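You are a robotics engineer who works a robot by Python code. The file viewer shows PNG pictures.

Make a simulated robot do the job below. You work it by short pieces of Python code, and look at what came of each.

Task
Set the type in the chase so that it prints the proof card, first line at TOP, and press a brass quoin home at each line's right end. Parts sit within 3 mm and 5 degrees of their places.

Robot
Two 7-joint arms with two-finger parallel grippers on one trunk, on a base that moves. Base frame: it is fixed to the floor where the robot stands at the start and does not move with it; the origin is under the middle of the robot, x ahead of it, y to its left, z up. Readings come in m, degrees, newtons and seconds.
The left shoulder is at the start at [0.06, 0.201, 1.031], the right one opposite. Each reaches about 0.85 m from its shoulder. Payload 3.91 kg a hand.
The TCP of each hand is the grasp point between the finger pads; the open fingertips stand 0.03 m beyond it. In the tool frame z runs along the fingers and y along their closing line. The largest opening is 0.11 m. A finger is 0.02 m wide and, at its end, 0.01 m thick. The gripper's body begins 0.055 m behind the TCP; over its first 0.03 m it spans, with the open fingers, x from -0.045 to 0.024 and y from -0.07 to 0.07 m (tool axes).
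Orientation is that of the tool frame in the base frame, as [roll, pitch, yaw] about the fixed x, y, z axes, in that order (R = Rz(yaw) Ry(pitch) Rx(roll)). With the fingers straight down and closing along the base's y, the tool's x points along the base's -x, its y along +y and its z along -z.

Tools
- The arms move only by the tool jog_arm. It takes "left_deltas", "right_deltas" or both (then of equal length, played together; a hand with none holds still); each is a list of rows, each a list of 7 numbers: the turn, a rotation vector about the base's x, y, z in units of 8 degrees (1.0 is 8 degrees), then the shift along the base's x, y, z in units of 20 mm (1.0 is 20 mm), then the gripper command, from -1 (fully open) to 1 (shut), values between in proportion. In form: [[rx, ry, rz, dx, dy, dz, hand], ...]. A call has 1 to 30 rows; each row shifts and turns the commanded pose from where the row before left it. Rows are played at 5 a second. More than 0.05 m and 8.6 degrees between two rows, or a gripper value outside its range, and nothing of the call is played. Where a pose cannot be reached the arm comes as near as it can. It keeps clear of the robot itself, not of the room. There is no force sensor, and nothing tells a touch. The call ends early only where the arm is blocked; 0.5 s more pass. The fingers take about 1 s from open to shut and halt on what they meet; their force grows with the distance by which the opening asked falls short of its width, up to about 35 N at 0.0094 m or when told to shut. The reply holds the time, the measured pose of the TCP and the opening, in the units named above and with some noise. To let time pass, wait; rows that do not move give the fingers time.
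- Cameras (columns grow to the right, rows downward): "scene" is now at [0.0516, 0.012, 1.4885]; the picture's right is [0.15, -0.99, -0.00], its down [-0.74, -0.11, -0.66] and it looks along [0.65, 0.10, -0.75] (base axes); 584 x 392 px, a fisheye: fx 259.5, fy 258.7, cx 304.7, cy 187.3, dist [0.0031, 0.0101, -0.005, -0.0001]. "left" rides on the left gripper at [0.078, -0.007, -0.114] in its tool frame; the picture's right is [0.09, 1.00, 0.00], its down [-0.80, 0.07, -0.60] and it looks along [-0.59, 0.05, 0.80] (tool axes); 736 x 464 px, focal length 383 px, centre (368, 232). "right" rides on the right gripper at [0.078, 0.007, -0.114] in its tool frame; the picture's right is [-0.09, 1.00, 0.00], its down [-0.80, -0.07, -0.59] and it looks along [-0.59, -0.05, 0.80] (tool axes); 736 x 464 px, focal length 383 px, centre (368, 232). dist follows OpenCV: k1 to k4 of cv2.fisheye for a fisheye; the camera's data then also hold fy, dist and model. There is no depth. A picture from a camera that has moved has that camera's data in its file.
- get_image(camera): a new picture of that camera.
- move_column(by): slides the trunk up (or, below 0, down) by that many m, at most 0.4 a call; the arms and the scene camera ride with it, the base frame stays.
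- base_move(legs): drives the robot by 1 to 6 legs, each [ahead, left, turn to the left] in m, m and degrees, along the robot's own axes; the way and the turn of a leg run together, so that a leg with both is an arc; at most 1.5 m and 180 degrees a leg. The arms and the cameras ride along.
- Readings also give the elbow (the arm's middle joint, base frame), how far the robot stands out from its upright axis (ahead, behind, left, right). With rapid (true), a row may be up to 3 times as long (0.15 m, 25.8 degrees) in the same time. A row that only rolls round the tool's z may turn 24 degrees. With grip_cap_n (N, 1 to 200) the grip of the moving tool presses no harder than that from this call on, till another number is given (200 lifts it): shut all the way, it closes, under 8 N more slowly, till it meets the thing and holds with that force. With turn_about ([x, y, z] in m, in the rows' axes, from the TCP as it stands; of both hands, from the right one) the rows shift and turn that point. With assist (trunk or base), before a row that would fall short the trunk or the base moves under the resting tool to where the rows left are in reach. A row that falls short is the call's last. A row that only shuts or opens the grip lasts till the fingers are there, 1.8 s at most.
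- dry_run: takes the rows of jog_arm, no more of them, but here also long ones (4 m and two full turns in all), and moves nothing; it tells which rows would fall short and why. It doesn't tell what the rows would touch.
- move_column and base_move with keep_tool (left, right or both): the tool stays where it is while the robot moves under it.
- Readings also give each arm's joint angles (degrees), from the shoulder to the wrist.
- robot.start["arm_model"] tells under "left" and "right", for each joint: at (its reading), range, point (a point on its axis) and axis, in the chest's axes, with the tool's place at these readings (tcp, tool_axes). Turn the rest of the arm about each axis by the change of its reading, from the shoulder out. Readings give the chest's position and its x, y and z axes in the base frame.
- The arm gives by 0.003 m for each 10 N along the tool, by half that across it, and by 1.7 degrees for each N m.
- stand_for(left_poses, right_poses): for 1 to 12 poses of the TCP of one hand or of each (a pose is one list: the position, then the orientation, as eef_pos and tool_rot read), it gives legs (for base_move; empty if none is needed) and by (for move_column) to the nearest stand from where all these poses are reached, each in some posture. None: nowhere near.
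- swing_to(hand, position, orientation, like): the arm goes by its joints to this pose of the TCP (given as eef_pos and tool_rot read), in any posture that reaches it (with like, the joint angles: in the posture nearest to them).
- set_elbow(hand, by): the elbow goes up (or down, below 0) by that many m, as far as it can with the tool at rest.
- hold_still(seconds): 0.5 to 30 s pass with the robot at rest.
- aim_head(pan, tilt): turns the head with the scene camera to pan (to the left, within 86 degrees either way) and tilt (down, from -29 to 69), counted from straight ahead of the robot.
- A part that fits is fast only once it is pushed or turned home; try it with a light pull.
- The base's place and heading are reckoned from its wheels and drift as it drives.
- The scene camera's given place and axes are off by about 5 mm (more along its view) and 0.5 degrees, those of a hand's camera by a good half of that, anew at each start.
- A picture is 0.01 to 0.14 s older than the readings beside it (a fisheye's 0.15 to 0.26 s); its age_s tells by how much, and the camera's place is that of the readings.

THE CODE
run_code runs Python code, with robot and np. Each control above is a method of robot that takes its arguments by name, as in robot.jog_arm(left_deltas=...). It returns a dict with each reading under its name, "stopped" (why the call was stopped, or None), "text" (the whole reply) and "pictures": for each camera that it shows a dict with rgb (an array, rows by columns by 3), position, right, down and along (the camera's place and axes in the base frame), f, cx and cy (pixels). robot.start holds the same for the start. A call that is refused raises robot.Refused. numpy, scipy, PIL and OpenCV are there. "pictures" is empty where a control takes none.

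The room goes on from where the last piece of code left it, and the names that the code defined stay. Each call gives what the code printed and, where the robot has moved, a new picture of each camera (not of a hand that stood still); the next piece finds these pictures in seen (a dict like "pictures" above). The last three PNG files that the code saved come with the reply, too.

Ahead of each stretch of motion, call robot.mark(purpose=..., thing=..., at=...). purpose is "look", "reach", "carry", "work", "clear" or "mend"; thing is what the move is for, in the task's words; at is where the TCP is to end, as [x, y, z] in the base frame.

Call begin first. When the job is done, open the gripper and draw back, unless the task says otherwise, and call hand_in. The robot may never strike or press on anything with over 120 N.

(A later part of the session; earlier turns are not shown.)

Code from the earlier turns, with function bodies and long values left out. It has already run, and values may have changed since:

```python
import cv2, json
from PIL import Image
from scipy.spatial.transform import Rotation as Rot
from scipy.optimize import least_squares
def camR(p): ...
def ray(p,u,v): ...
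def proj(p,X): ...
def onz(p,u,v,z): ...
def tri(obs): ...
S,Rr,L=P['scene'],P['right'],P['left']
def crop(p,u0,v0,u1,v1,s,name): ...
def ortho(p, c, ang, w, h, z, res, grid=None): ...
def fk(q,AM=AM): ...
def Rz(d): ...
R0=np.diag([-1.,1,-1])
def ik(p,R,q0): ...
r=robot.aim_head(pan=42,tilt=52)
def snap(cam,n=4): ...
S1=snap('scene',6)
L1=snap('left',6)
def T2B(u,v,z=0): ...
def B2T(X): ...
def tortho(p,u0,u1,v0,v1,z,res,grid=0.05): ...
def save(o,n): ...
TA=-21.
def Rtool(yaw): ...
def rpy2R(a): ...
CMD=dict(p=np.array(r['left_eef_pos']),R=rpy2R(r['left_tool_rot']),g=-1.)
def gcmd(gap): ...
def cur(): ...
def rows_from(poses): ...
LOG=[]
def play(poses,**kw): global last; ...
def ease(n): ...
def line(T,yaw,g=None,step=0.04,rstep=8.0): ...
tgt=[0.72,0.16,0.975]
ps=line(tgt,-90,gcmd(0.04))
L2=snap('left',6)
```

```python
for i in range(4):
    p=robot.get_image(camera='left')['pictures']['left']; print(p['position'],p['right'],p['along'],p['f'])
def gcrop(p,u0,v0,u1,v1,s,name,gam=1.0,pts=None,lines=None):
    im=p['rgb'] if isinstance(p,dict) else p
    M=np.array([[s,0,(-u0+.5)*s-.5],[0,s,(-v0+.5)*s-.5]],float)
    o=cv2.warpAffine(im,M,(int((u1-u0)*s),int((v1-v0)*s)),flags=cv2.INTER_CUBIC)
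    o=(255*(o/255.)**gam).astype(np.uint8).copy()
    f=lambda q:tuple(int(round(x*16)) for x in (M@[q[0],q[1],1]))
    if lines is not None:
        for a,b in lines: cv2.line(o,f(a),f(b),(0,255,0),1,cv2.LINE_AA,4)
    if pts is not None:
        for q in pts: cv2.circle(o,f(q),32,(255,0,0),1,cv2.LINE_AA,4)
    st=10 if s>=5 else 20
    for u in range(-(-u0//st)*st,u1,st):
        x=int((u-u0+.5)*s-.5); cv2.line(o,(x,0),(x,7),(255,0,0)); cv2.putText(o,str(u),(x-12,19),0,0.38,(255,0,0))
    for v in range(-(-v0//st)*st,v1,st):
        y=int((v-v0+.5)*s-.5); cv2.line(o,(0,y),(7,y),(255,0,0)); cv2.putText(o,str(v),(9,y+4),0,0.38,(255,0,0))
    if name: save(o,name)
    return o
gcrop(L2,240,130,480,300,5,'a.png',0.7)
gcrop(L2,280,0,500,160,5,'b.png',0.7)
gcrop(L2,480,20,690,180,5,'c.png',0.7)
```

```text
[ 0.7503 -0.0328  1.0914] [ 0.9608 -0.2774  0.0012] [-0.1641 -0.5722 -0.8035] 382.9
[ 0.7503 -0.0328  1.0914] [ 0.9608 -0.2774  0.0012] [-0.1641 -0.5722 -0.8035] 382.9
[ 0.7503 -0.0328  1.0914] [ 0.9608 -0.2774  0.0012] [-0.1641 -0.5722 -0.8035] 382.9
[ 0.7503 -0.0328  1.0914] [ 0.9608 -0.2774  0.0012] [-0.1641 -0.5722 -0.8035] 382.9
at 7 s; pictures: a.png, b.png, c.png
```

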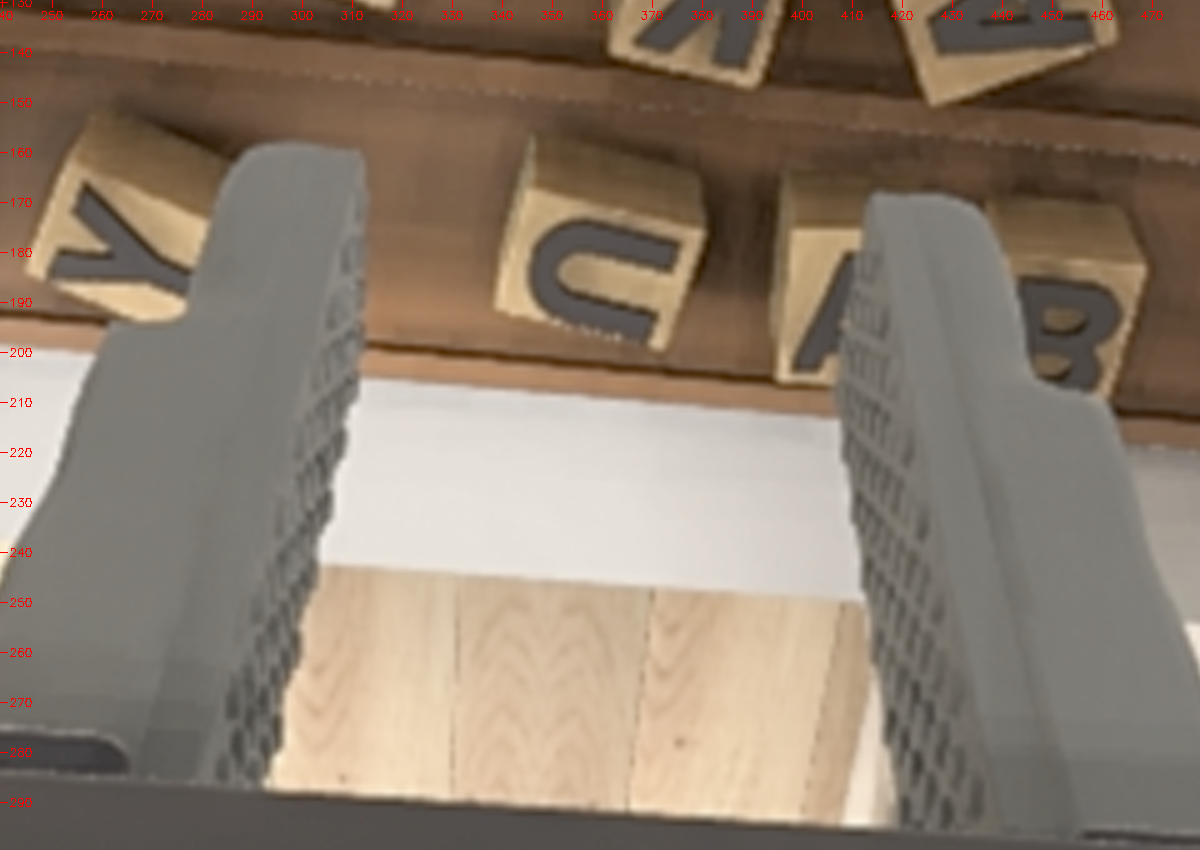

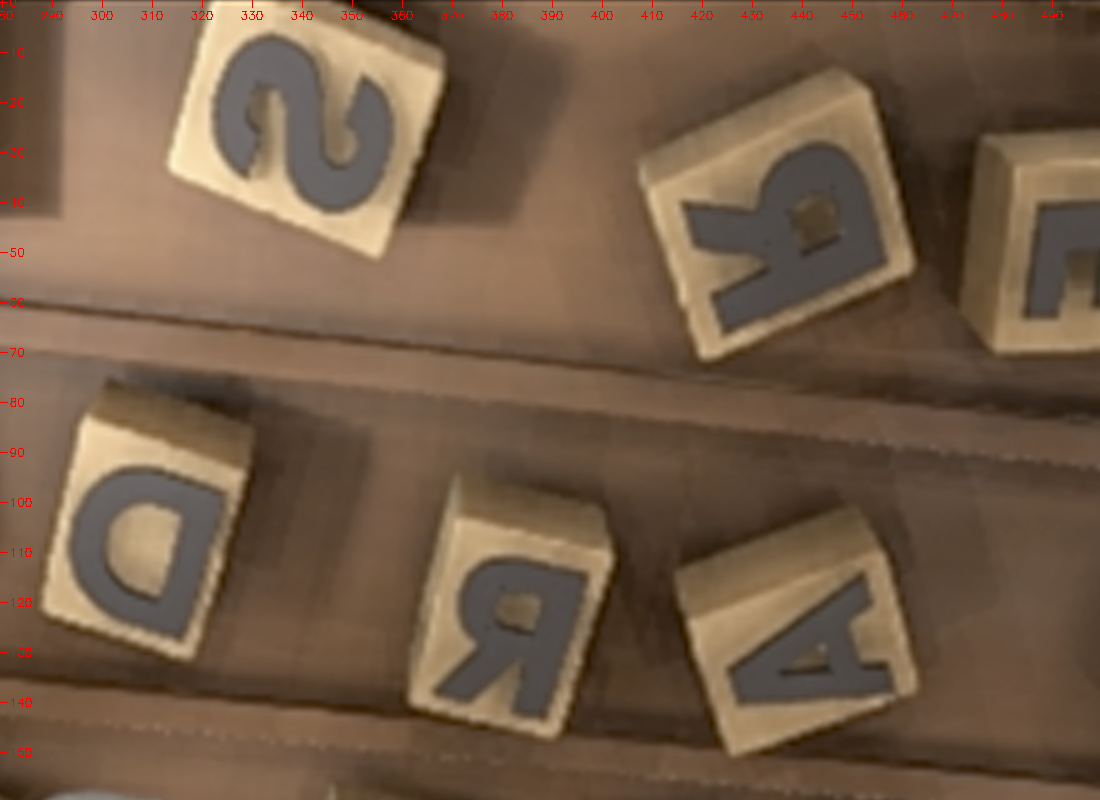

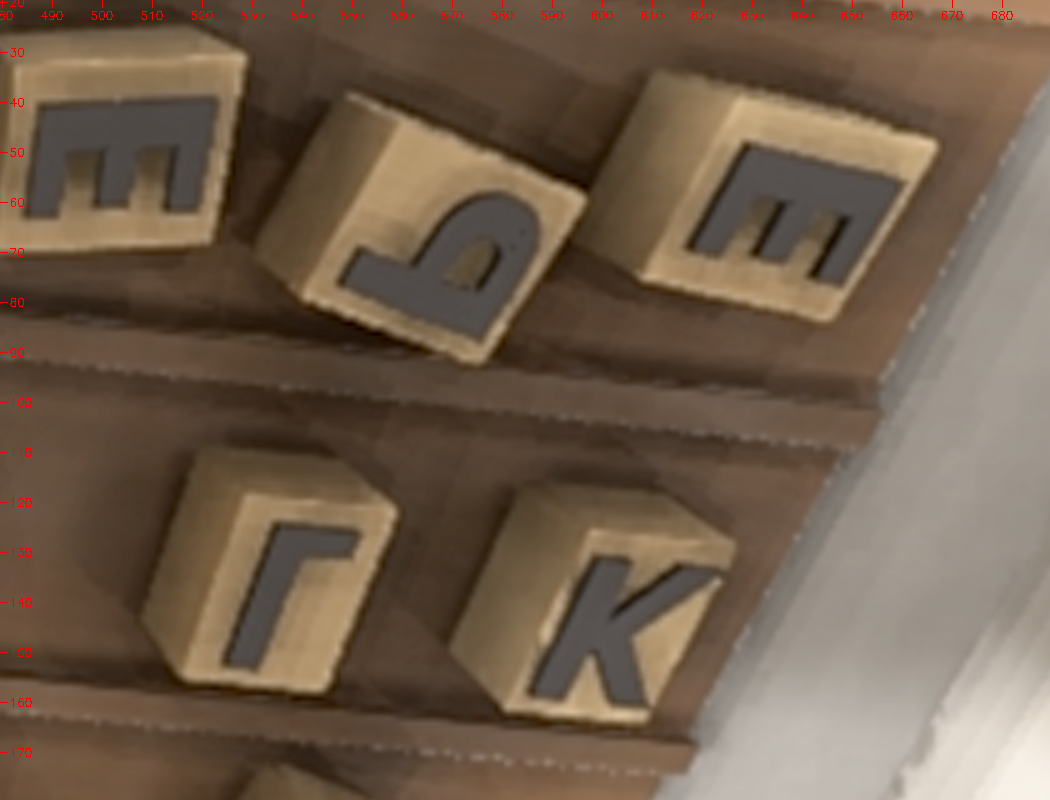

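```python
from scipy.ndimage import map_coordinates, gaussian_filter1d
def px2(c,r_): return (0.95-r_*0.0004,0.3-c*0.0004)
B0={'E1':(265,150,175),'P':(287,255,-12),'E2':(266,370,184),'R1':(272,478,26),'S':(250,628,-14),'T':(263,772,-90),'R3':(252,945,-50),
'K':(408,140,-90),'L':(405,265,90),'A1':(404,435,205),'R2':(405,548,82),'D':(385,678,76),'N':(383,808,93),'H':(384,902,-13),'M1':(405,1045,-15),
'G':(537,205,-115),'B':(535,392,180),'A2':(535,478,0),'U':(525,580,-8),'Y':(528,762,-115),'F':(530,897,-90),'M2':(518,1055,-33)}
BL={k:np.array([*px2(a,b),t],float) for k,(a,b,t) in B0.items()}
DIM=dict(w=0.021,d=0.026,z1=0.829,z0=0.803)
CAL=np.zeros(6)   # camera-frame offset: shift (m), turn (deg)
def tcam(p,cal=None,dp=None):
    # camera in table frame, corrected
    cal=CAL if cal is None else cal
    dp=p.get('dp',np.zeros(6)) if dp is None else dp
    R=Rz(-TA)@Rot.from_matrix(camR(p)).as_matrix(); t=B2T(p['position'])
    t=t+R@cal[:3]+dp[:3]; R=Rot.from_rotvec(dp[3:],degrees=True).as_matrix()@R@Rot.from_rotvec(cal[3:],degrees=True).as_matrix()
    return t,R,p['f'],p['cx'],p['cy']
def pj(c,X):
    t,R,f,cx,cy=c; q=(np.asarray(X)-t)@R
    return np.stack([f*q[...,0]/q[...,2]+cx,f*q[...,1]/q[...,2]+cy],-1)
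def bz(c,u,v,z):
    t,R,f,cx,cy=c; d=R@[(u-cx)/f,(v-cy)/f,1]; return t+d*(z-t[2])/d[2]
def cortho(p,u0,u1,v0,v1,z,res,grid=0.02,gam=0.8):
    c=tcam(p);W,H=int(round((v1-v0)/res)),int(round((u1-u0)/res))
    ii,jj=np.meshgrid(np.arange(W),np.arange(H))
    X=np.stack([u1-(jj+.5)*res,v1-(ii+.5)*res,np.full(ii.shape,z)],-1)
    q=pj(c,X).astype(np.float32); o=cv2.remap(p['rgb'],q[...,0],q[...,1],cv2.INTER_CUBIC)
    o=(255*(o/255.)**gam).astype(np.uint8)
    if grid:
        for u in np.arange(np.ceil(u0/grid)*grid,u1,grid):
            j=int(round((u1-u)/res-.5)); cv2.line(o,(0,j),(12,j),(255,0,0),1); cv2.putText(o,'%.3f'%u,(14,j+4),0,0.4,(255,0,0))
        for v in np.arange(np.ceil(v0/grid)*grid,v1,grid):
            i=int(round((v1-v)/res-.5)); cv2.line(o,(i,0),(i,12),(255,0,0),1); cv2.putText(o,'%.3f'%v,(i-18,24),0,0.4,(255,0,0))
    return o
SG=np.array([[1,1],[1,-1],[-1,-1],[-1,1.]])
def corners(b,D=None):
    D=D or DIM
    xy=(SG*[D['d']/2,D['w']/2])@Rz(b[2])[:2,:2].T+b[:2]
    return np.r_[np.c_[xy,np.full(4,D['z1'])],np.c_[xy,np.full(4,D['z0'])]]
def vis_edges(b,c,D=None,top_only=False):
    C=corners(b,D); cen=C.mean(0); E=[(i,(i+1)%4) for i in range(4)]
    if top_only: return E
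    fv=[]
    for i in range(4):
        m=(C[i]+C[(i+1)%4])/2; n=m-cen; n[2]=0; d=c[0]-m
        fv.append(n@d/np.linalg.norm(n)/np.linalg.norm(d)>0.10)
    for i in range(4):
        if fv[i]: E.append((4+i,4+(i+1)%4))
        if fv[i]!=fv[i-1]: E.append((i,i+4))
    return E
def draw(p,blocks,box,s,name,gam=0.8,D=None,extra=()):
    c=tcam(p);ls=list(extra)
    for b in blocks:
        q=pj(c,corners(b,D)); ls+=[(q[i],q[j]) for i,j in vis_edges(b,c,D)]
    return gcrop(p,*box,s,name,gam,lines=ls)
draw(L2,BL.values(),(50,0,690,240),2,'a.png');draw(L1,BL.values(),(350,0,600,250),4,'b.png')
```

```text
at 7 s; pictures: a.png, b.png
```

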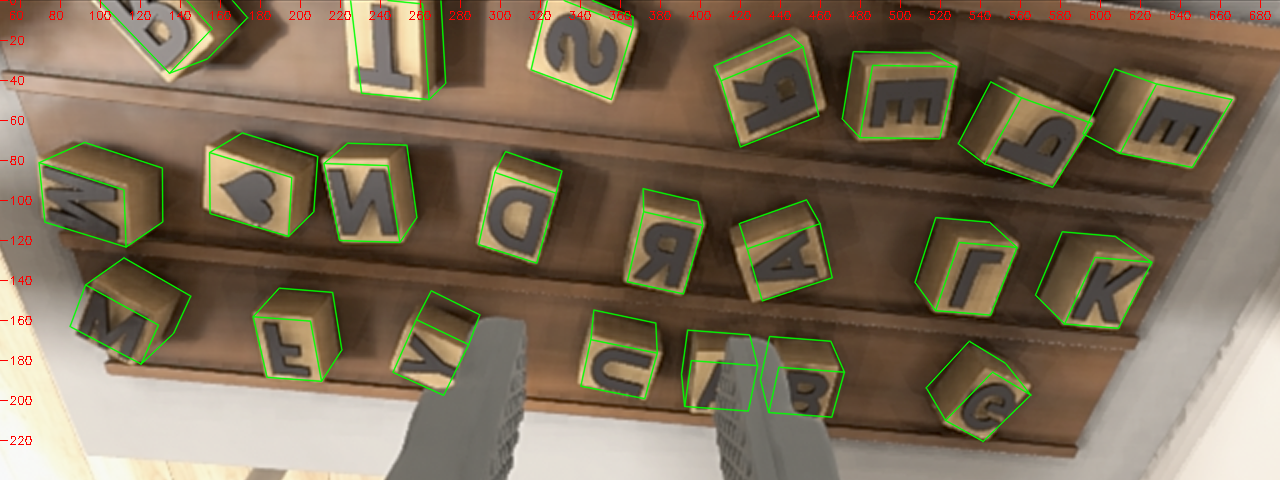

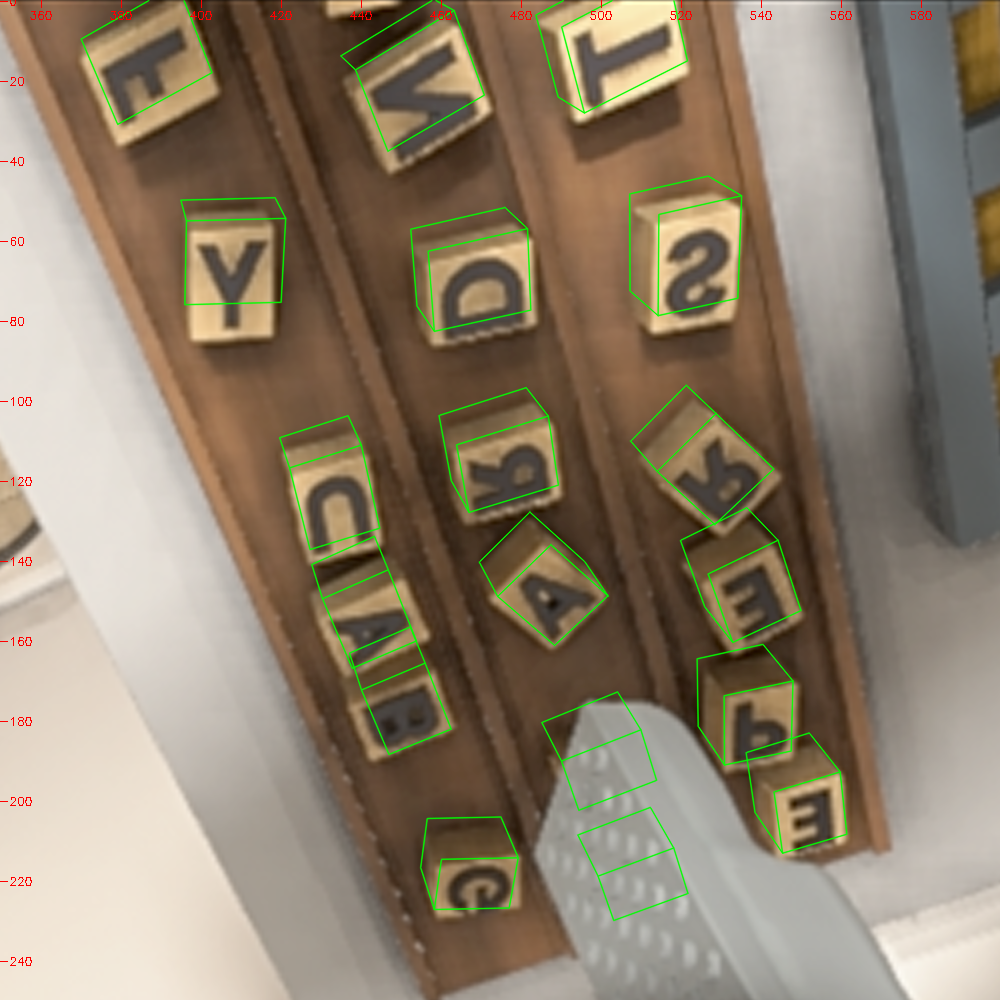

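```python
BL['Y'][2]=155;BL['A2'][2]=90;BL['B'][2]=90;BL['R3'][2]=-48
def handmask(gap):
    # robot's own parts in the left picture, for an opening
    m=np.zeros((464,736),np.uint8)
    cv2.fillPoly(m,[np.array([[0,380],[25,350],[88,270],[620,300],[675,385],[736,430],[736,464],[0,464]])],1)
    k=(gap-0.0405)/0.0695
    A=np.array([[315,156],[316,204],[296,292],[205,290],[212,270],[226,270],[257,192],[274,190],[282,160],[294,154]],float)
    A1=np.array([[228,150],[234,192],[170,288],[40,305],[68,263],[85,262],[160,184],[178,181],[194,153],[208,148]],float)
    Bf=np.array([[411,165],[403,204],[416,302],[502,308],[500,294],[488,294],[465,207],[449,202],[440,169],[428,164]],float)
    B1=np.array([[494,173],[481,213],[520,305],[652,345],[636,304],[620,302],[556,213],[540,208],[524,177],[508,172]],float)
    for a,b in((A,A1),(Bf,B1)): cv2.fillPoly(m,[np.round(a+(b-a)*k).astype(int)],1)
    return cv2.dilate(m,np.ones((3,3),np.uint8))
L1['gap']=0.11;L2['gap']=0.0405
def prep(p):
    if 'mask' not in p: p['mask']=handmask(p['gap'])
    if 'val' not in p:
        f=p['rgb'].astype(float); p['val']=0.35*f[...,0]+0.65*f[...,1]
def measure(p,b,rng=2.5,D=None,others=(),n=9,top_only=False,ming=4):
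    prep(p);c=tcam(p);C=corners(b,D);Q=pj(c,C);cen=Q.mean(0);out=[]
    hull=cv2.convexHull(Q.astype(np.float32))
    oh=[cv2.convexHull(pj(c,corners(o)).astype(np.float32)) for o in others if np.linalg.norm(o[:2]-b[:2])<0.06 and np.linalg.norm(o[:2]-c[0][:2])<np.linalg.norm(b[:2]-c[0][:2])]
    ts=np.arange(-rng-1,rng+1.01,0.25)
    for i,j in vis_edges(b,c,D,top_only):
        dv=Q[j]-Q[i];ln=np.linalg.norm(dv)
        if ln<8: continue
        dv/=ln;nr=np.array([dv[1],-dv[0]])
        ref=Q[:4].mean(0) if j<4 else cen
        if nr@((Q[i]+Q[j])/2-ref)<0: nr=-nr
        for s in np.linspace(0.14,0.86,n):
            X=C[i]+(C[j]-C[i])*s;q=pj(c,X)
            if not(4<q[0]<731 and 3<q[1]<460): continue
            pp=q+ts[:,None]*nr
            if map_coordinates(p['mask'],pp.T[::-1],order=0,mode='nearest').any(): continue
            if any(cv2.pointPolygonTest(h,(float(q[0]),float(q[1])),True)>-1.5 for h in oh): continue
            pr=np.mean([map_coordinates(p['val'],(pp+k*dv).T[::-1],order=1,mode='nearest') for k in(-1,0,1)],0)
            g=-gaussian_filter1d(pr,2,order=1,mode='nearest')*4
            gg=g*np.exp(-0.5*(ts/(rng*1.2))**2); k=np.argmax(gg[3:-3])+3
            while 0<k<len(g)-1 and max(g[k-1],g[k+1])>g[k]: k+=1 if g[k+1]>g[k-1] else -1
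            if k<2 or k>len(g)-3 or g[k]<ming: continue
            dk=0.5*(g[k-1]-g[k+1])/(g[k-1]-2*g[k]+g[k+1]-1e-9)
            out.append((i,j,s,*(q+nr*(ts[k]+dk*.25)),*nr,min(1,g[k]/15)*(1 if j<4 else .6)))
    return np.array(out).reshape(-1,8)
def eres(c,b,m,D=None):
    C=corners(b,D);i=m[:,0].astype(int);j=m[:,1].astype(int)
    q=pj(c,C[i]+(C[j]-C[i])*m[:,2:3]); return ((q-m[:,3:5])*m[:,5:7]).sum(1)*m[:,7]
def fit1(p,b,rngs=(4,2.5,1.5),D=None,others=(),top_only=False):
    b=b.copy();c=tcam(p);b0=b.copy()
    for g in rngs:
        m=measure(p,b,g,D,others,top_only=top_only)
        if len(m)<6: return b,9,len(m)
        r=least_squares(lambda x:np.r_[eres(c,b0+x*[.001,.001,1],m,D),x*0.03],(b-b0)/[.001,.001,1],loss='cauchy',f_scale=0.4)
        b=b0+r.x*[.001,.001,1]
    return b,np.median(np.abs(r.fun[:-3])),len(m)
for k in BL:
    b,e,n=fit1(L2,BL[k],others=[BL[o] for o in BL if o!=k]); print(k,b,round(e,2),n)
    if k not in('A2','B'): BL[k]=b
draw(L2,BL.values(),(50,0,370,240),4,'a.png');draw(L2,BL.values(),(370,0,690,240),4,'b.png')
save(cortho(L1,0.58,0.92,0.04,0.24,0.83,0.0003),'c.png')
```

```text
E1 [  0.891    0.1941 171.3224] 0.52 51
P [  0.8482   0.1856 -13.2781] 0.13 40
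E2 [  0.8025   0.1937 190.8269] 0.56 65
R1 [ 0.7583  0.1921 27.8584] 0.12 51
S [  0.6998   0.1992 -16.0213] 0.28 29
T [  0.6386   0.1948 -93.173 ] 0.24 45
R3 [  0.5713   0.1962 -51.6455] 0.27 36
K [  0.8941   0.1364 -90.7633] 0.21 51
L [ 0.844   0.1374 88.8372] 0.38 62
A1 [  0.7743   0.1383 206.2601] 0.08 45
R2 [ 0.7309  0.1374 81.9218] 0.6 52
D [ 0.6791  0.1457 75.8367] 0.23 52
N [ 0.6265  0.1464 95.0286] 0.19 57
H [  0.5894   0.1468 -15.8507] 0.87 58
M1 [  0.5311   0.1371 -14.7675] 0.18 55
G [   0.8662    0.0856 -106.1253] 0.23 50
B [ 0.7928  0.0861 89.2741] 0.17 24
A2 [ 0.7583  0.0865 94.1567] 0.33 23
U [  0.7194   0.0911 -10.4811] 0.15 30
Y [  0.6453   0.0883 156.9266] 0.05 25
F [  0.5911   0.0878 -90.6085] 0.55 63
M2 [  0.5272   0.0924 -36.8967] 0.24 36
at 7 s; pictures: a.png, b.png, c.png
```

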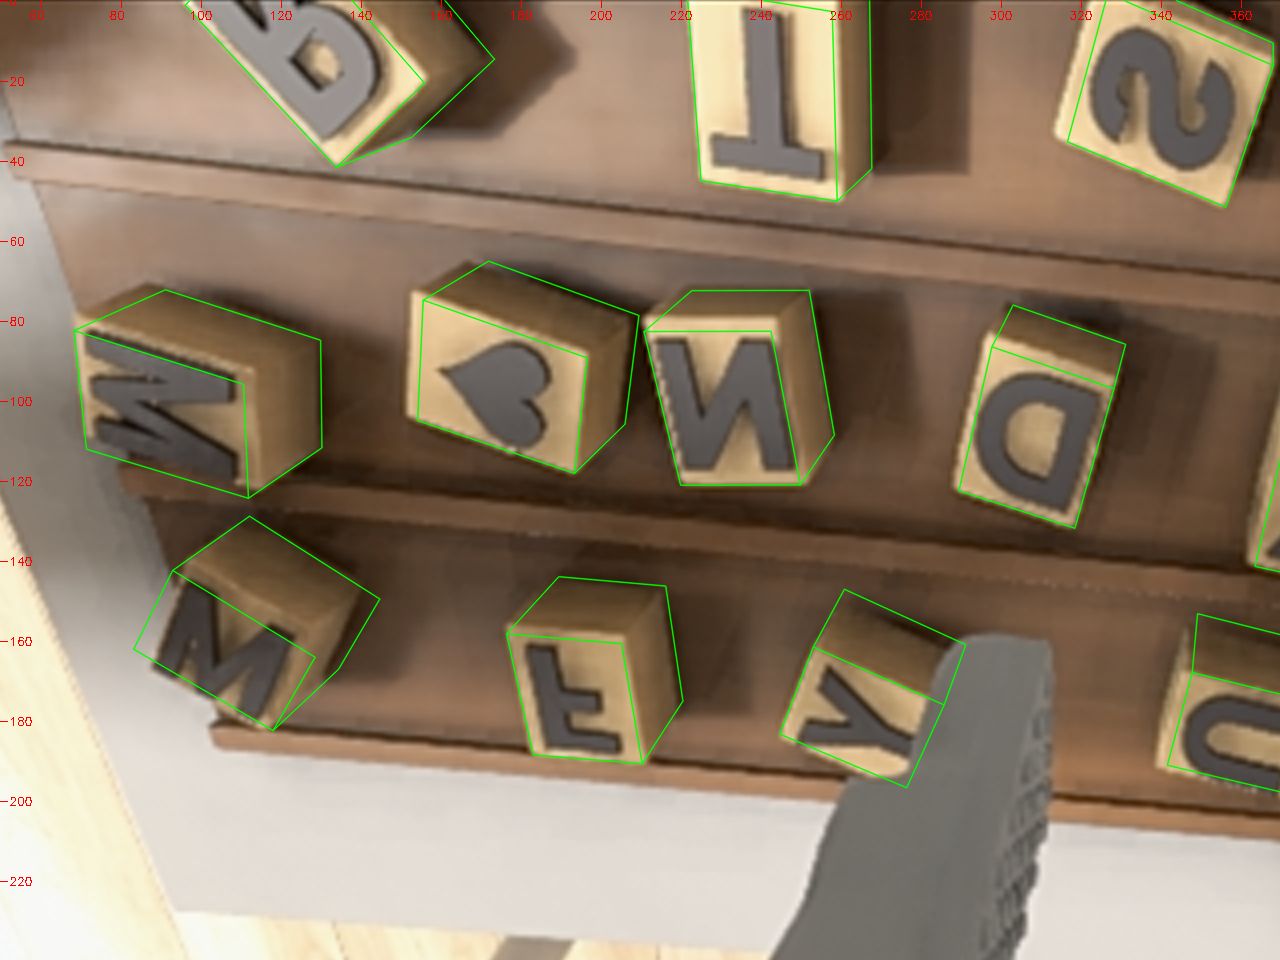

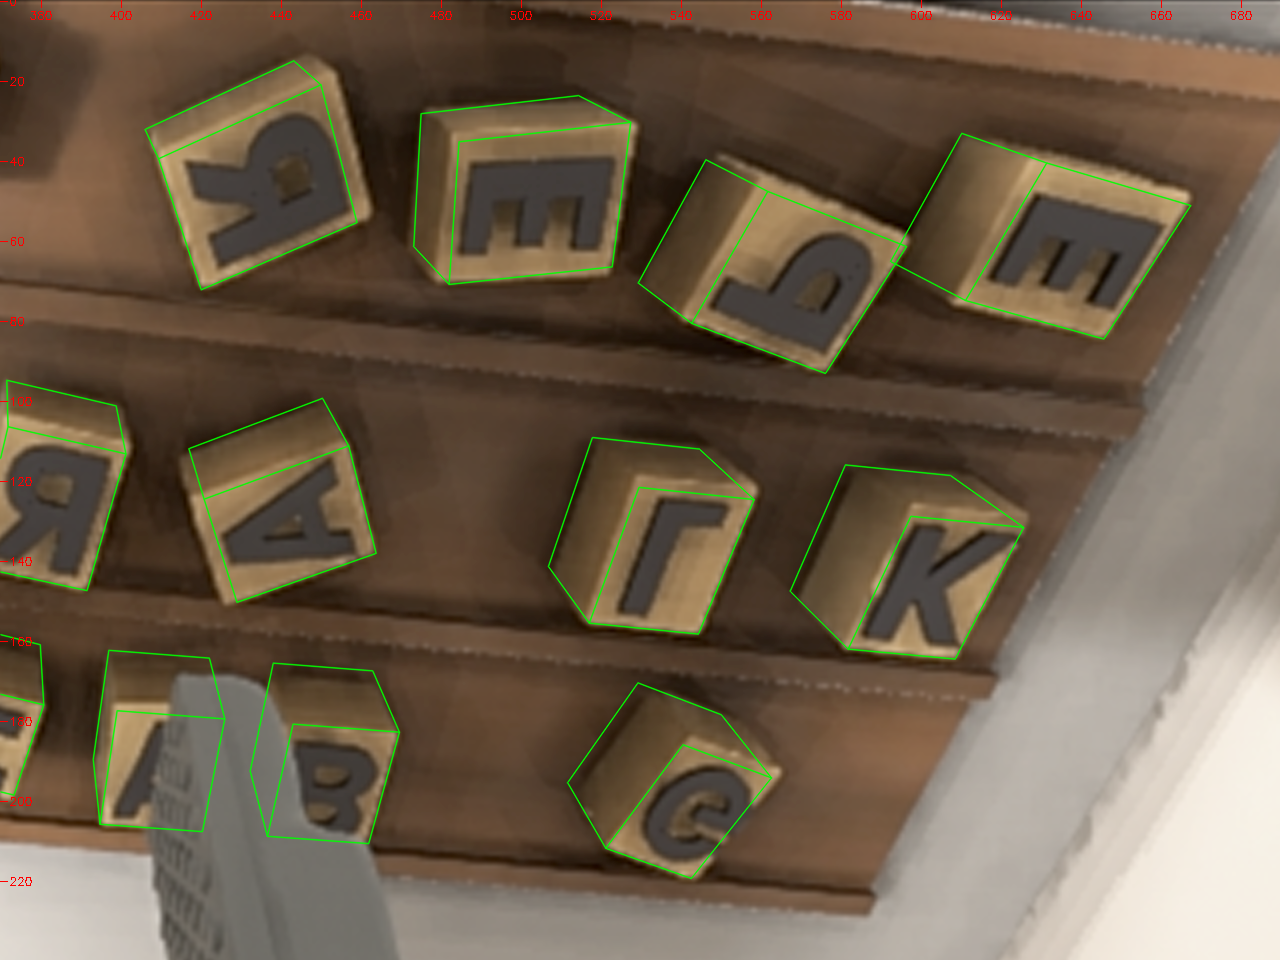

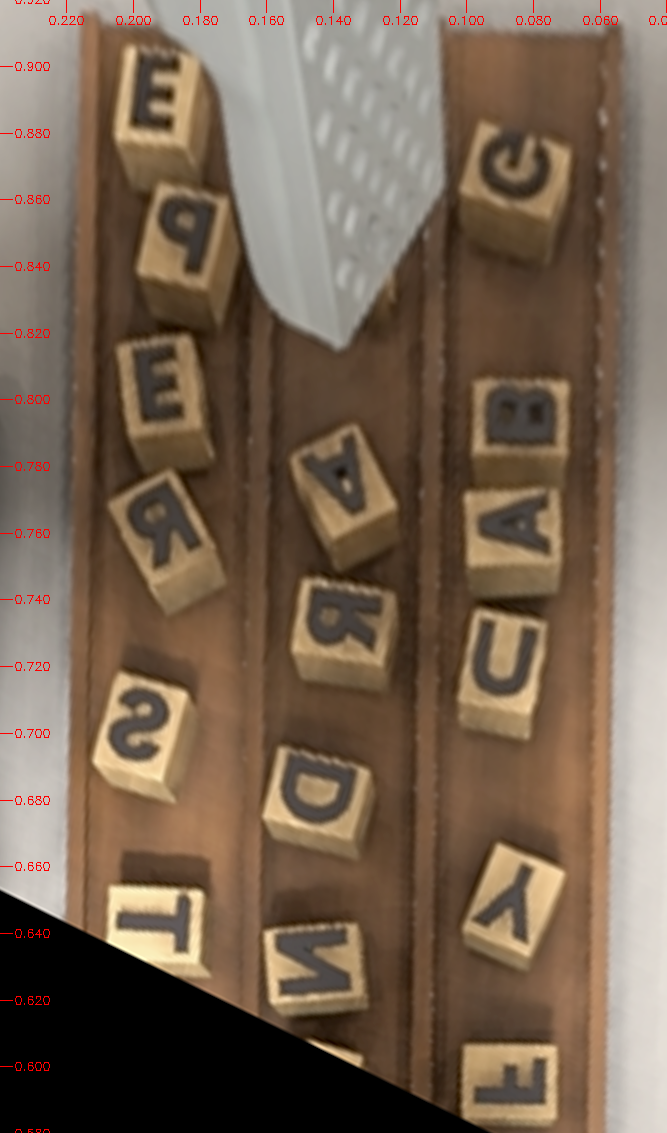

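```python
DIM.update(w=0.0222,d=0.028,z1=0.829,z0=0.805); BL['M2'][2]=53
for k in BL:
    BL[k],e,n=fit1(L2,BL[k],others=[BL[o] for o in BL if o!=k])
def coarse(p,b,du=0.006,st=0.00075,dth=(0,),D=None):
    # best shift of the top outline by edge strength
    prep(p);c=tcam(p);best=(-1e9,None)
    g=np.arange(-du,du+1e-9,st);O=np.stack(np.meshgrid(g,g),-1).reshape(-1,2);O=np.c_[O,np.zeros(len(O))]
    for dt in dth:
        bb=b+[0,0,dt];C=corners(bb,D)[:4];cen=C.mean(0);X=[];N=[]
        for i in range(4):
            n=(C[i]+C[(i+1)%4])/2-cen;n/=np.linalg.norm(n)
            for s in np.linspace(.1,.9,8): X.append(C[i]+(C[(i+1)%4]-C[i])*s);N.append(n)
        X=np.array(X)[None]+O[:,None];N=np.array(N)
        f=lambda Y:map_coordinates(p['val'],np.moveaxis(pj(c,Y)[...,::-1],-1,0),order=1,mode='nearest')
        mk=map_coordinates(p['mask'],np.moveaxis(pj(c,X)[...,::-1],-1,0),order=0,cval=1)
        sc=(np.clip(f(X-N*.0009)-f(X+N*.0009),-25,25)*(1-mk)).mean(1);k=sc.argmax()
        if sc[k]>best[0]: best=(sc[k],bb+O[k])
    return best[1],best[0]
OBS=[]  # (picture, key, measures)
for k in BL:
    OBS.append((L2,k,measure(L2,BL[k],1.5,others=[BL[o] for o in BL if o!=k])))
for k in ['E1','P','E2','R1','S','T','A1','R2','D','N','G','B','A2','U','Y','F']:
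    b,sc=coarse(L1,BL[k]); b,e,n=fit1(L1,b,(2,1.5))
    print(k,((b-BL[k])*[1000,1000,1]).round(1),round(sc,1),round(e,2),n)
    OBS.append((L1,k,measure(L1,b,1.5)))
from scipy.sparse import lil_matrix
def bundle(OBS,BLK,sp=(0.0004,0.07),fix_dim=False,verbose=True,extra=None):
    global CAL
    OBS=[o for o in OBS if len(o[2])>=6]
    pics=list({id(o[0]):o[0] for o in OBS}.values());pi={id(p):i for i,p in enumerate(pics)}
    keys=sorted({o[1] for o in OBS});ki={k:i for i,k in enumerate(keys)}
    sc6=np.array([.001]*3+[1]*3);np_=len(pics)
    x0=np.r_[CAL/sc6,DIM['w']*1e3,DIM['d']*1e3,DIM['z1']*1e3,DIM['z0']*1e3,np.concatenate([p.get('dp',np.zeros(6))/sc6 for p in pics]),np.concatenate([BLK[k]*[1e3,1e3,1] for k in keys])]
    def un(x): return x[:6]*sc6,dict(w=x[6]/1e3,d=x[7]/1e3,z1=x[8]/1e3,z0=x[9]/1e3),x[10:10+6*np_].reshape(-1,6)*sc6,x[10+6*np_:].reshape(-1,3)/[1e3,1e3,1]
    sg=np.array([sp[0]]*3+[sp[1]]*3)
    def f(x):
        cal,D,dp,bs=un(x);cs=[tcam(p,cal,dp[i]) for i,p in enumerate(pics)]
        e=np.concatenate([eres(cs[pi[id(p)]],bs[ki[k]],m,D) for p,k,m in OBS])
        e=np.sign(e)*np.sqrt(0.16*np.log1p(e*e/0.16))/0.6
        return np.r_[e,cal/([.003]*3+[.3]*3),(dp/sg).ravel(),(extra(cal,D) if extra else [])]
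    n=len(f(x0));J=lil_matrix((n,len(x0)));a=0
    for p,k,m in OBS:
        J[a:a+len(m),:10]=1;i=10+6*pi[id(p)];J[a:a+len(m),i:i+6]=1;i=10+6*np_+3*ki[k];J[a:a+len(m),i:i+3]=1;a+=len(m)
    ne=a;J[a:a+6,:6]=1;a+=6
    for i in range(6*np_): J[a+i,10+i]=1
    J[a+6*np_:,:10]=1
    from scipy.optimize._numdiff import approx_derivative,group_columns
    J=J.tocsr();gr=group_columns(J)
    r=least_squares(f,x0,jac=lambda x:approx_derivative(f,x,method='2-point',abs_step=1e-4,sparsity=(J,gr)).toarray(),max_nfev=25)
    cal,D,dp,bs=un(r.x);sd=np.sqrt(np.diag(np.linalg.pinv(r.jac.T@r.jac)))
    CAL=cal;DIM.update(D)
    for p,d in zip(pics,dp): p['dp']=d
    for k,b in zip(keys,bs): BLK[k]=b
    if verbose: print('cal',r.x[:6].round(2),'sd',sd[:6].round(2),'\ndim',r.x[6:10].round(2),sd[6:10].round(2),'med',np.median(abs(r.fun[:ne]))*.6,'\ndp rms',np.sqrt(((dp/sc6)**2).mean(0)).round(2))
bundle(OBS,BL)
for it in range(2):
    OBS=[(p,k,measure(p,BL[k],1.5,others=[BL[o] for o in BL if o!=k])) for p,k,m in OBS]
    bundle(OBS,BL)
for k in BL: print(k,BL[k])
draw(L2,BL.values(),(50,0,370,240),4,'a.png');draw(L1,BL.values(),(350,0,600,250),4,'b.png')
```

```text
E1 [ 2.1 -1.4 -0.4] 18.3 0.17 40
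P [ 2.8 -1.5  1.7] 21.8 0.23 50
E2 [ 3.  -1.4  1.7] 25.0 0.33 61
R1 [ 3.7 -1.  -0.7] 22.3 0.26 63
S [ 3.6 -1.7  0.8] 25.0 0.2 70
T [ 4.  -1.9 -0.4] 21.9 0.05 28
A1 [ 3.5 -1.2 -0.4] 24.4 0.13 72
R2 [ 3.9 -1.4 -0.6] 25.0 0.19 72
D [ 3.9 -1.5  0.5] 25.0 0.25 54
N [ 4.6 -1.6 -0.4] 25.0 0.22 45
G [ 2.6 -0.8  0.5] 20.9 0.16 63
B [ 2.9 -1.2 -1. ] 24.5 0.19 62
A2 [ 3.6 -1.4 -2.5] 24.5 0.16 61
U [ 4.  -1.7 -0.4] 25.0 0.33 45
Y [ 4.2 -1.7  0.8] 25.0 0.14 45
F [ 4.2 -1.6  0. ] 25.0 0.21 40
cal [ 3.81 -0.5  -0.5  -0.09  0.03 -0.2 ] sd [1.36 2.1  2.55 0.09 0.18 0.23] 
dim [ 22.1   27.96 832.33 812.38] [0.11 0.13 3.3  3.34] med 0.1325566862689962 
dp rms [0.05 0.04 0.01 0.02 0.03 0.05]
cal [ 3.72 -0.74 -0.67 -0.1   0.04 -0.19] sd [1.36 2.11 2.55 0.09 0.18 0.23] 
dim [ 22.14  28.01 832.08 812.49] [0.11 0.13 3.31 3.34] med 0.12787137559332262 
dp rms [0.05 0.04 0.02 0.02 0.03 0.05]
cal [ 3.73 -0.7  -0.65 -0.1   0.04 -0.19] sd [1.36 2.11 2.55 0.09 0.18 0.23] 
dim [ 22.14  28.   832.11 812.52] [0.11 0.13 3.31 3.34] med 0.12749111755731019 
dp rms [0.05 0.04 0.02 0.02 0.03 0.05]
E1 [  0.8908   0.1967 173.4751]
P [  0.849    0.1887 -14.0216]
E2 [  0.8041   0.1954 187.0078]
R1 [ 0.762   0.1946 28.6805]
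S [  0.7023   0.2011 -16.4022]
T [  0.6431   0.1967 -92.6145]
R3 [  0.5758   0.198  -51.7369]
K [  0.895    0.1402 -91.4612]
L [ 0.8456  0.1409 89.2692]
A1 [  0.7758   0.1405 206.838 ]
R2 [ 0.7338  0.1405 82.0855]
D [ 0.6826  0.1483 75.9563]
N [ 0.6316  0.1489 94.9026]
H [  0.5934   0.1486 -15.6418]
M1 [  0.5373   0.137  -14.4516]
G [   0.869     0.0895 -106.28  ]
B [ 0.795   0.0876 89.4383]
A2 [ 0.7622  0.0897 93.7811]
U [ 0.7218  0.0929 -9.8831]
Y [  0.6506   0.0892 157.4207]
F [  0.5965   0.0904 -90.9417]
M2 [ 0.5337  0.0948 56.1678]
at 7 s; pictures: a.png, b.png
```

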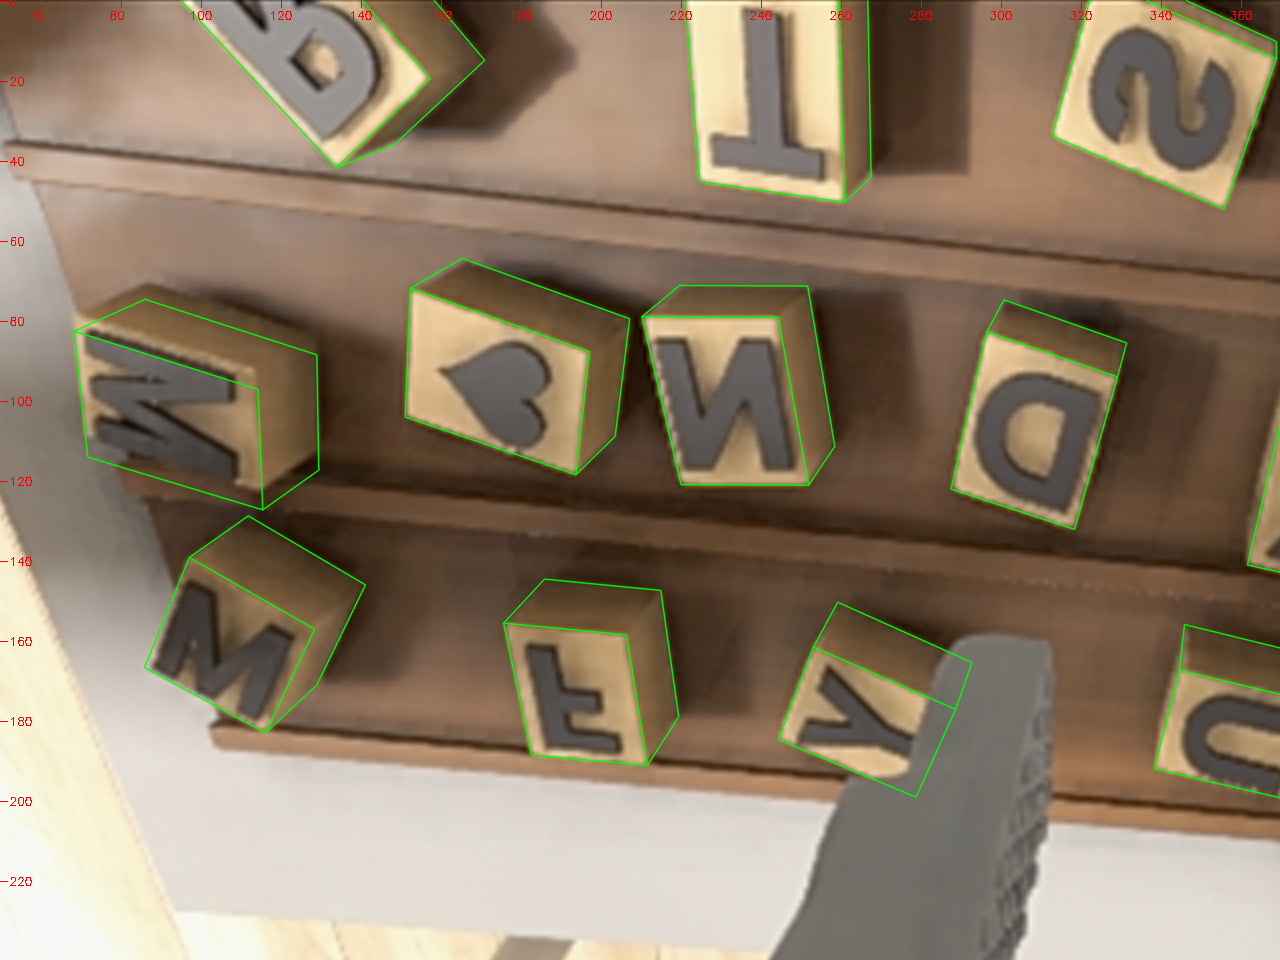

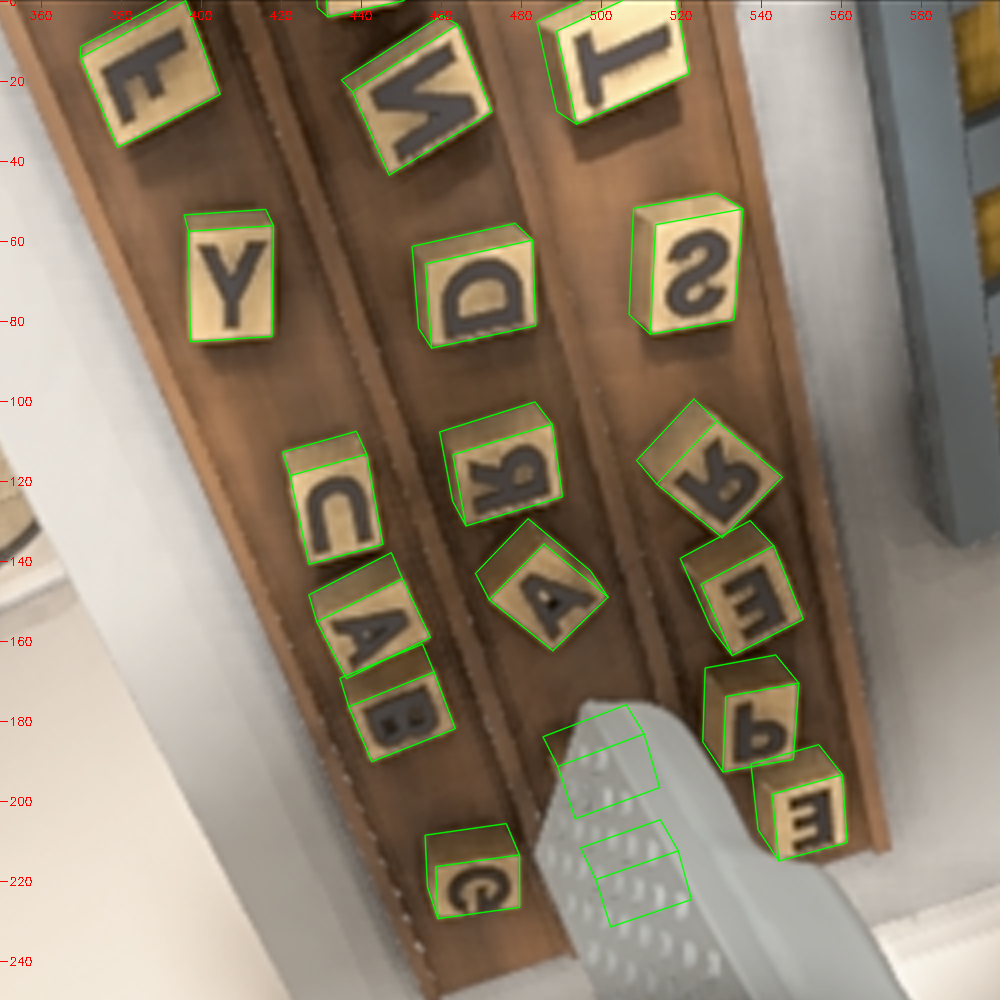

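```python
# nominal camera in tool frame from readings
def campose_tool(rd,p):
    R=rpy2R(rd['left_tool_rot']);return R.T@(p['position']-np.array(rd['left_eef_pos'])),R.T@camR(p)
print(campose_tool(last,L2));print(campose_tool(r,L1));print(campose_tool(robot.start,L))
print(last['pictures']['left']['position'],L2['position'])
ts_=[campose_tool(last,last['pictures']['left']),campose_tool(robot.start,L)]
print(ts_)
CT=np.mean([t[0] for t in ts_],0);CR=Rot.from_matrix([t[1] for t in ts_]).mean().as_matrix()
def toolcam(cal=None):
    cal=CAL if cal is None else cal
    return CT+CR@cal[:3],CR@Rot.from_rotvec(cal[3:],degrees=True).as_matrix(),382.9,368.,232.
def finger_lines(gap,cal=None):
    c=toolcam(cal);ls=[]
    for s in(-1,1):
        y=s*gap/2;Y=y+s*.01
        for a,b in [((.01,y,.03),(-.01,y,.03)),((.01,y,.03),(.01,y,-.02)),((-.01,y,.03),(-.01,y,-.02)),((.01,y,.03),(.01,Y,.03)),((.01,Y,.03),(.01,Y,.01))]:
            ls.append((pj(c,a),pj(c,b)))
    return ls
a=gcrop(L1,150,135,250,260,6,None,0.8,lines=finger_lines(0.11));b=gcrop(L1,470,160,570,285,6,None,0.8,lines=finger_lines(0.11))
save(np.hstack([a,b]),'a.png')
gcrop(L2,250,140,470,280,5.5,'b.png',0.7,lines=finger_lines(0.0405))
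```

```text
(array([ 0.0778, -0.0072, -0.1158]), array([[ 0.0853, -0.8006, -0.593 ],
       [ 0.9964,  0.069 ,  0.0505],
       [ 0.0005, -0.5953,  0.8036]]))
(array([ 0.077 , -0.0078, -0.1149]), array([[ 0.0866, -0.8012, -0.5922],
       [ 0.9963,  0.0692,  0.0522],
       [-0.0008, -0.5944,  0.8041]]))
(array([ 0.0775, -0.0078, -0.1136]), array([[ 0.088 , -0.8009, -0.5924],
       [ 0.9961,  0.0705,  0.0528],
       [-0.0005, -0.5947,  0.804 ]]))
Traceback (most recent call last):
  File "code12", line 6, in <module>
    print(last['pictures']['left']['position'],L2['position'])
          ~~~~~~~~~~~~~~~~^^^^^^^^
KeyError: 'left'
at 7 s; pictures: none, as the robot has not moved
```

```python
ts_=[campose_tool(last,L2),campose_tool(r,L1),campose_tool(robot.start,L)]
CT=np.array([0.0777,-0.0070,-0.1143]);CR=Rot.from_matrix([t[1] for t in ts_]).mean().as_matrix();print(CR)
def toolcam(cal=None):
    cal=CAL if cal is None else cal
    return CT+CR@cal[:3],CR@Rot.from_rotvec(cal[3:],degrees=True).as_matrix(),382.9,368.,232.
def finger_lines(gap,cal=None):
    c=toolcam(cal);ls=[]
    for s in(-1,1):
        y=s*gap/2;Y=y+s*.01
        for a,b in [((.01,y,.03),(-.01,y,.03)),((.01,y,.03),(.01,y,-.02)),((-.01,y,.03),(-.01,y,-.02)),((.01,y,.03),(.01,Y,.03)),((.01,Y,.03),(.01,Y,.01))]:
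            ls.append((pj(c,a),pj(c,b)))
    return ls
a=gcrop(L1,150,135,250,260,6,None,0.8,lines=finger_lines(0.11));b=gcrop(L1,470,160,570,285,6,None,0.8,lines=finger_lines(0.11))
save(np.hstack([a,b]),'a.png')
gcrop(L2,250,140,470,280,5.5,'b.png',0.7,lines=finger_lines(0.0405))
a=gcrop(L1,150,135,250,260,6,None,0.8);b=gcrop(L1,470,160,570,285,6,None,0.8)
save(np.hstack([a,b]),'c.png')
```

```text
[[ 0.0867 -0.8009 -0.5925]
 [ 0.9962  0.0695  0.0518]
 [-0.0003 -0.5948  0.8039]]
at 7 s; pictures: a.png, b.png, c.png
```

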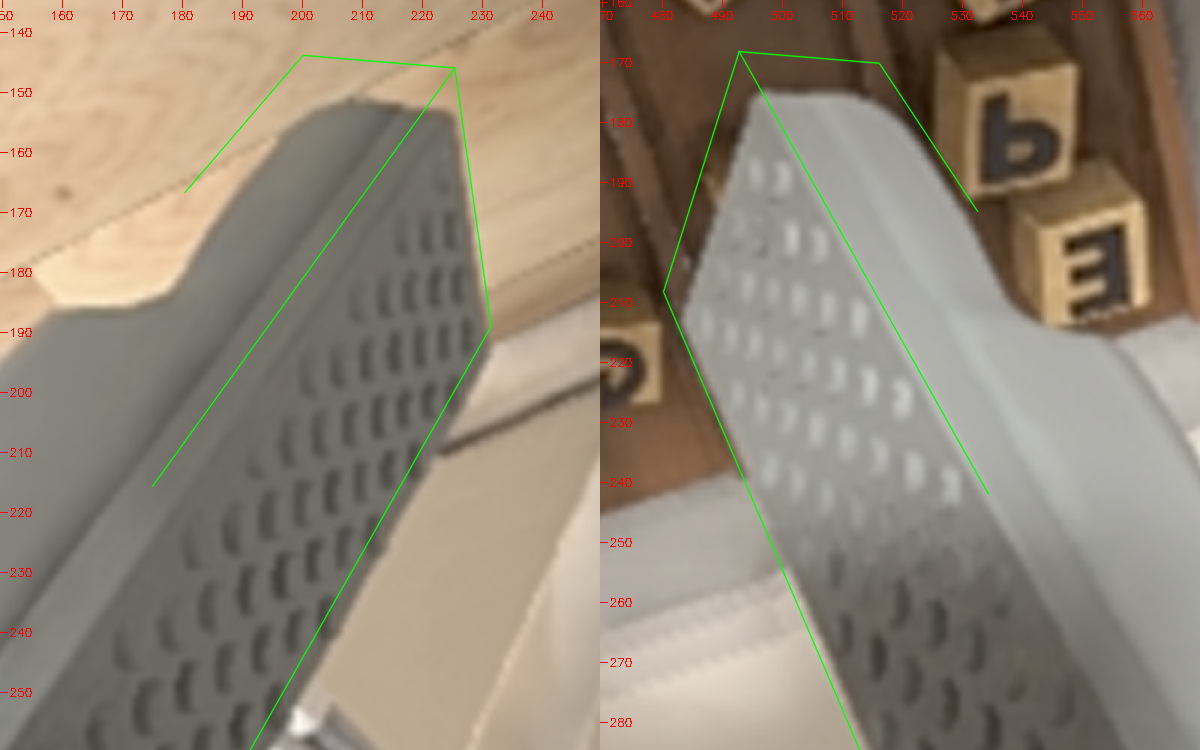

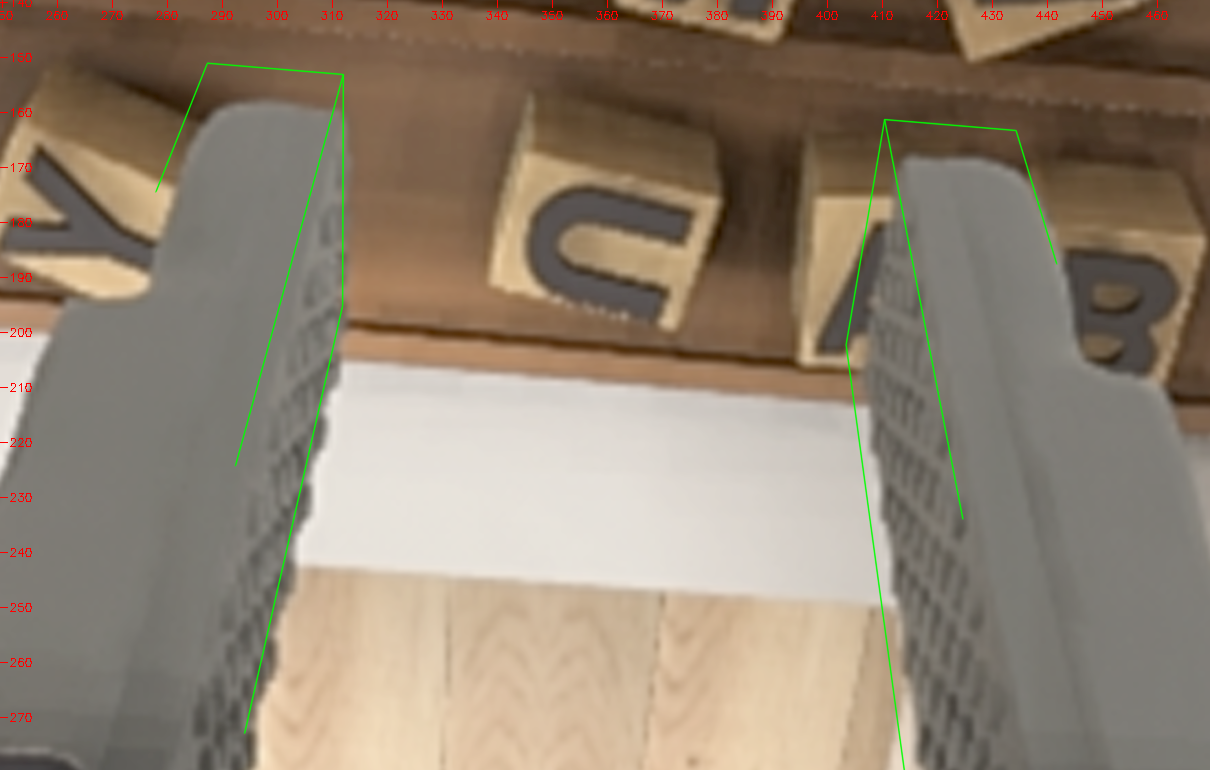

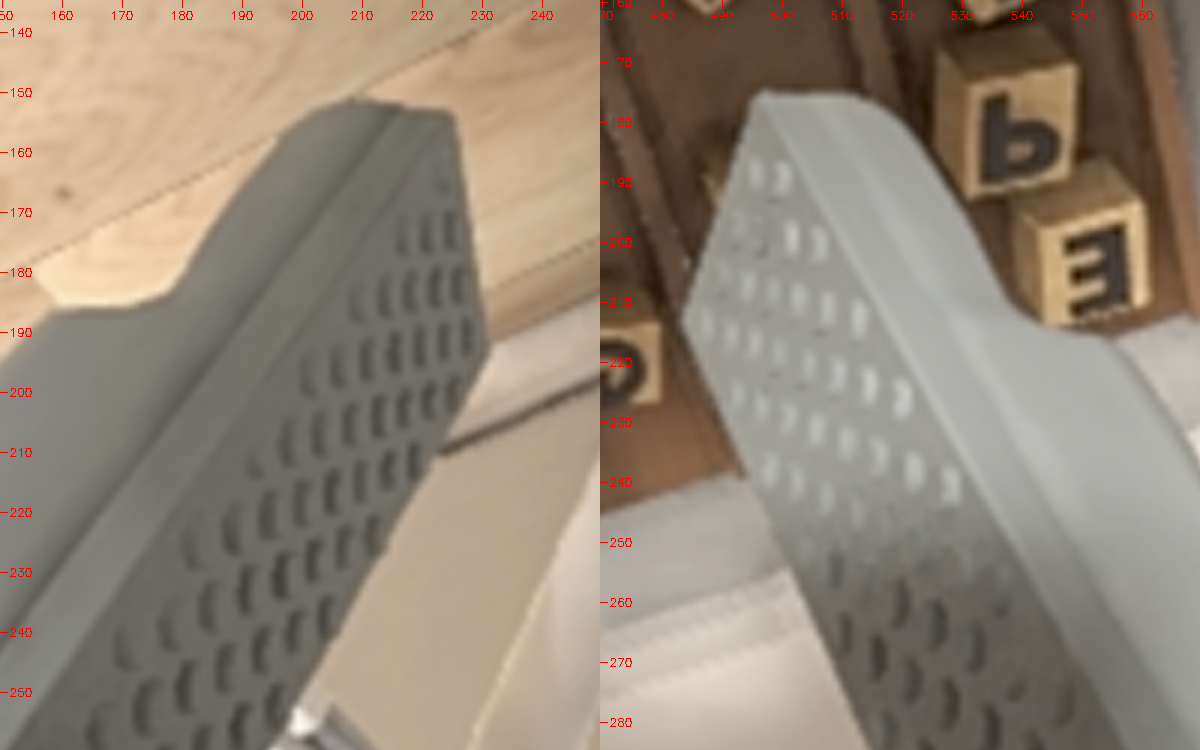

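```python
FO=[(0.11,1,-1,225.3,153.3),(0.11,-1,-1,231.3,193.5),(0.11,1,1,495.8,174.8),(0.11,-1,1,483.3,213.0),(0.0403,1,-1,311.5,159.7),(0.0403,1,1,413.8,168.0)]
def fextra(cal,D=None,show=False):
    c=toolcam(cal)
    def res(hw,dl): return np.concatenate([(pj(c,[sx*hw,sy*(g/2+dl),0.03])-[u,v])/0.6 for g,sx,sy,u,v in FO]+[[(hw-.0097)/.0005,dl/.0008]])
    r0=res(.0095,.0005);J=np.stack([res(.0096,.0005)-r0,res(.0095,.0006)-r0],1);x=np.linalg.lstsq(J,-r0,rcond=None)[0]
    if show: print('hw,dl',.0095+x[0]*1e-4,.0005+x[1]*1e-4,(r0+J@x).round(1))
    return r0+J@x
BL['M1'][:2]+=[0,0.002]
BL['M1'],e,n=fit1(L2,BL['M1'],(1.5,1.2));print(BL['M1'],e,n)
OBS=[(p,k,measure(p,BL[k],1.5,others=[BL[o] for o in BL if o!=k])) for p,k,m in OBS]
bundle(OBS,BL,extra=fextra);fextra(CAL,show=True)
gcrop(L1,550,0,736,200,6,'a.png',0.7)
gcrop(L,205,185,400,295,6,'b.png',0.7)
save(cortho(L1,0.66,0.9,0.24,0.44,0.82,0.0002,0.01),'c.png')
```

```text
[  0.538    0.1404 -13.8091] 0.18045601148768667 55
cal [ 2.93 -3.11 -1.   -0.1   0.08 -0.14] sd [0.31 0.3  0.88 0.09 0.1  0.1 ] 
dim [ 22.25  28.15 829.34 809.63] [0.08 0.09 0.99 1.03] med 0.12559743195319345 
dp rms [0.02 0.23 0.18 0.05 0.06 0.05]
hw,dl 0.009609073423157291 0.0008583402772565525 [-0.1 -0.9 -0.4  0.3 -0.1  0.1  0.2 -0.2  0.5  0.3 -0.4  0.3 -0.2  1.1]
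at 7 s; pictures: a.png, b.png, c.png
```

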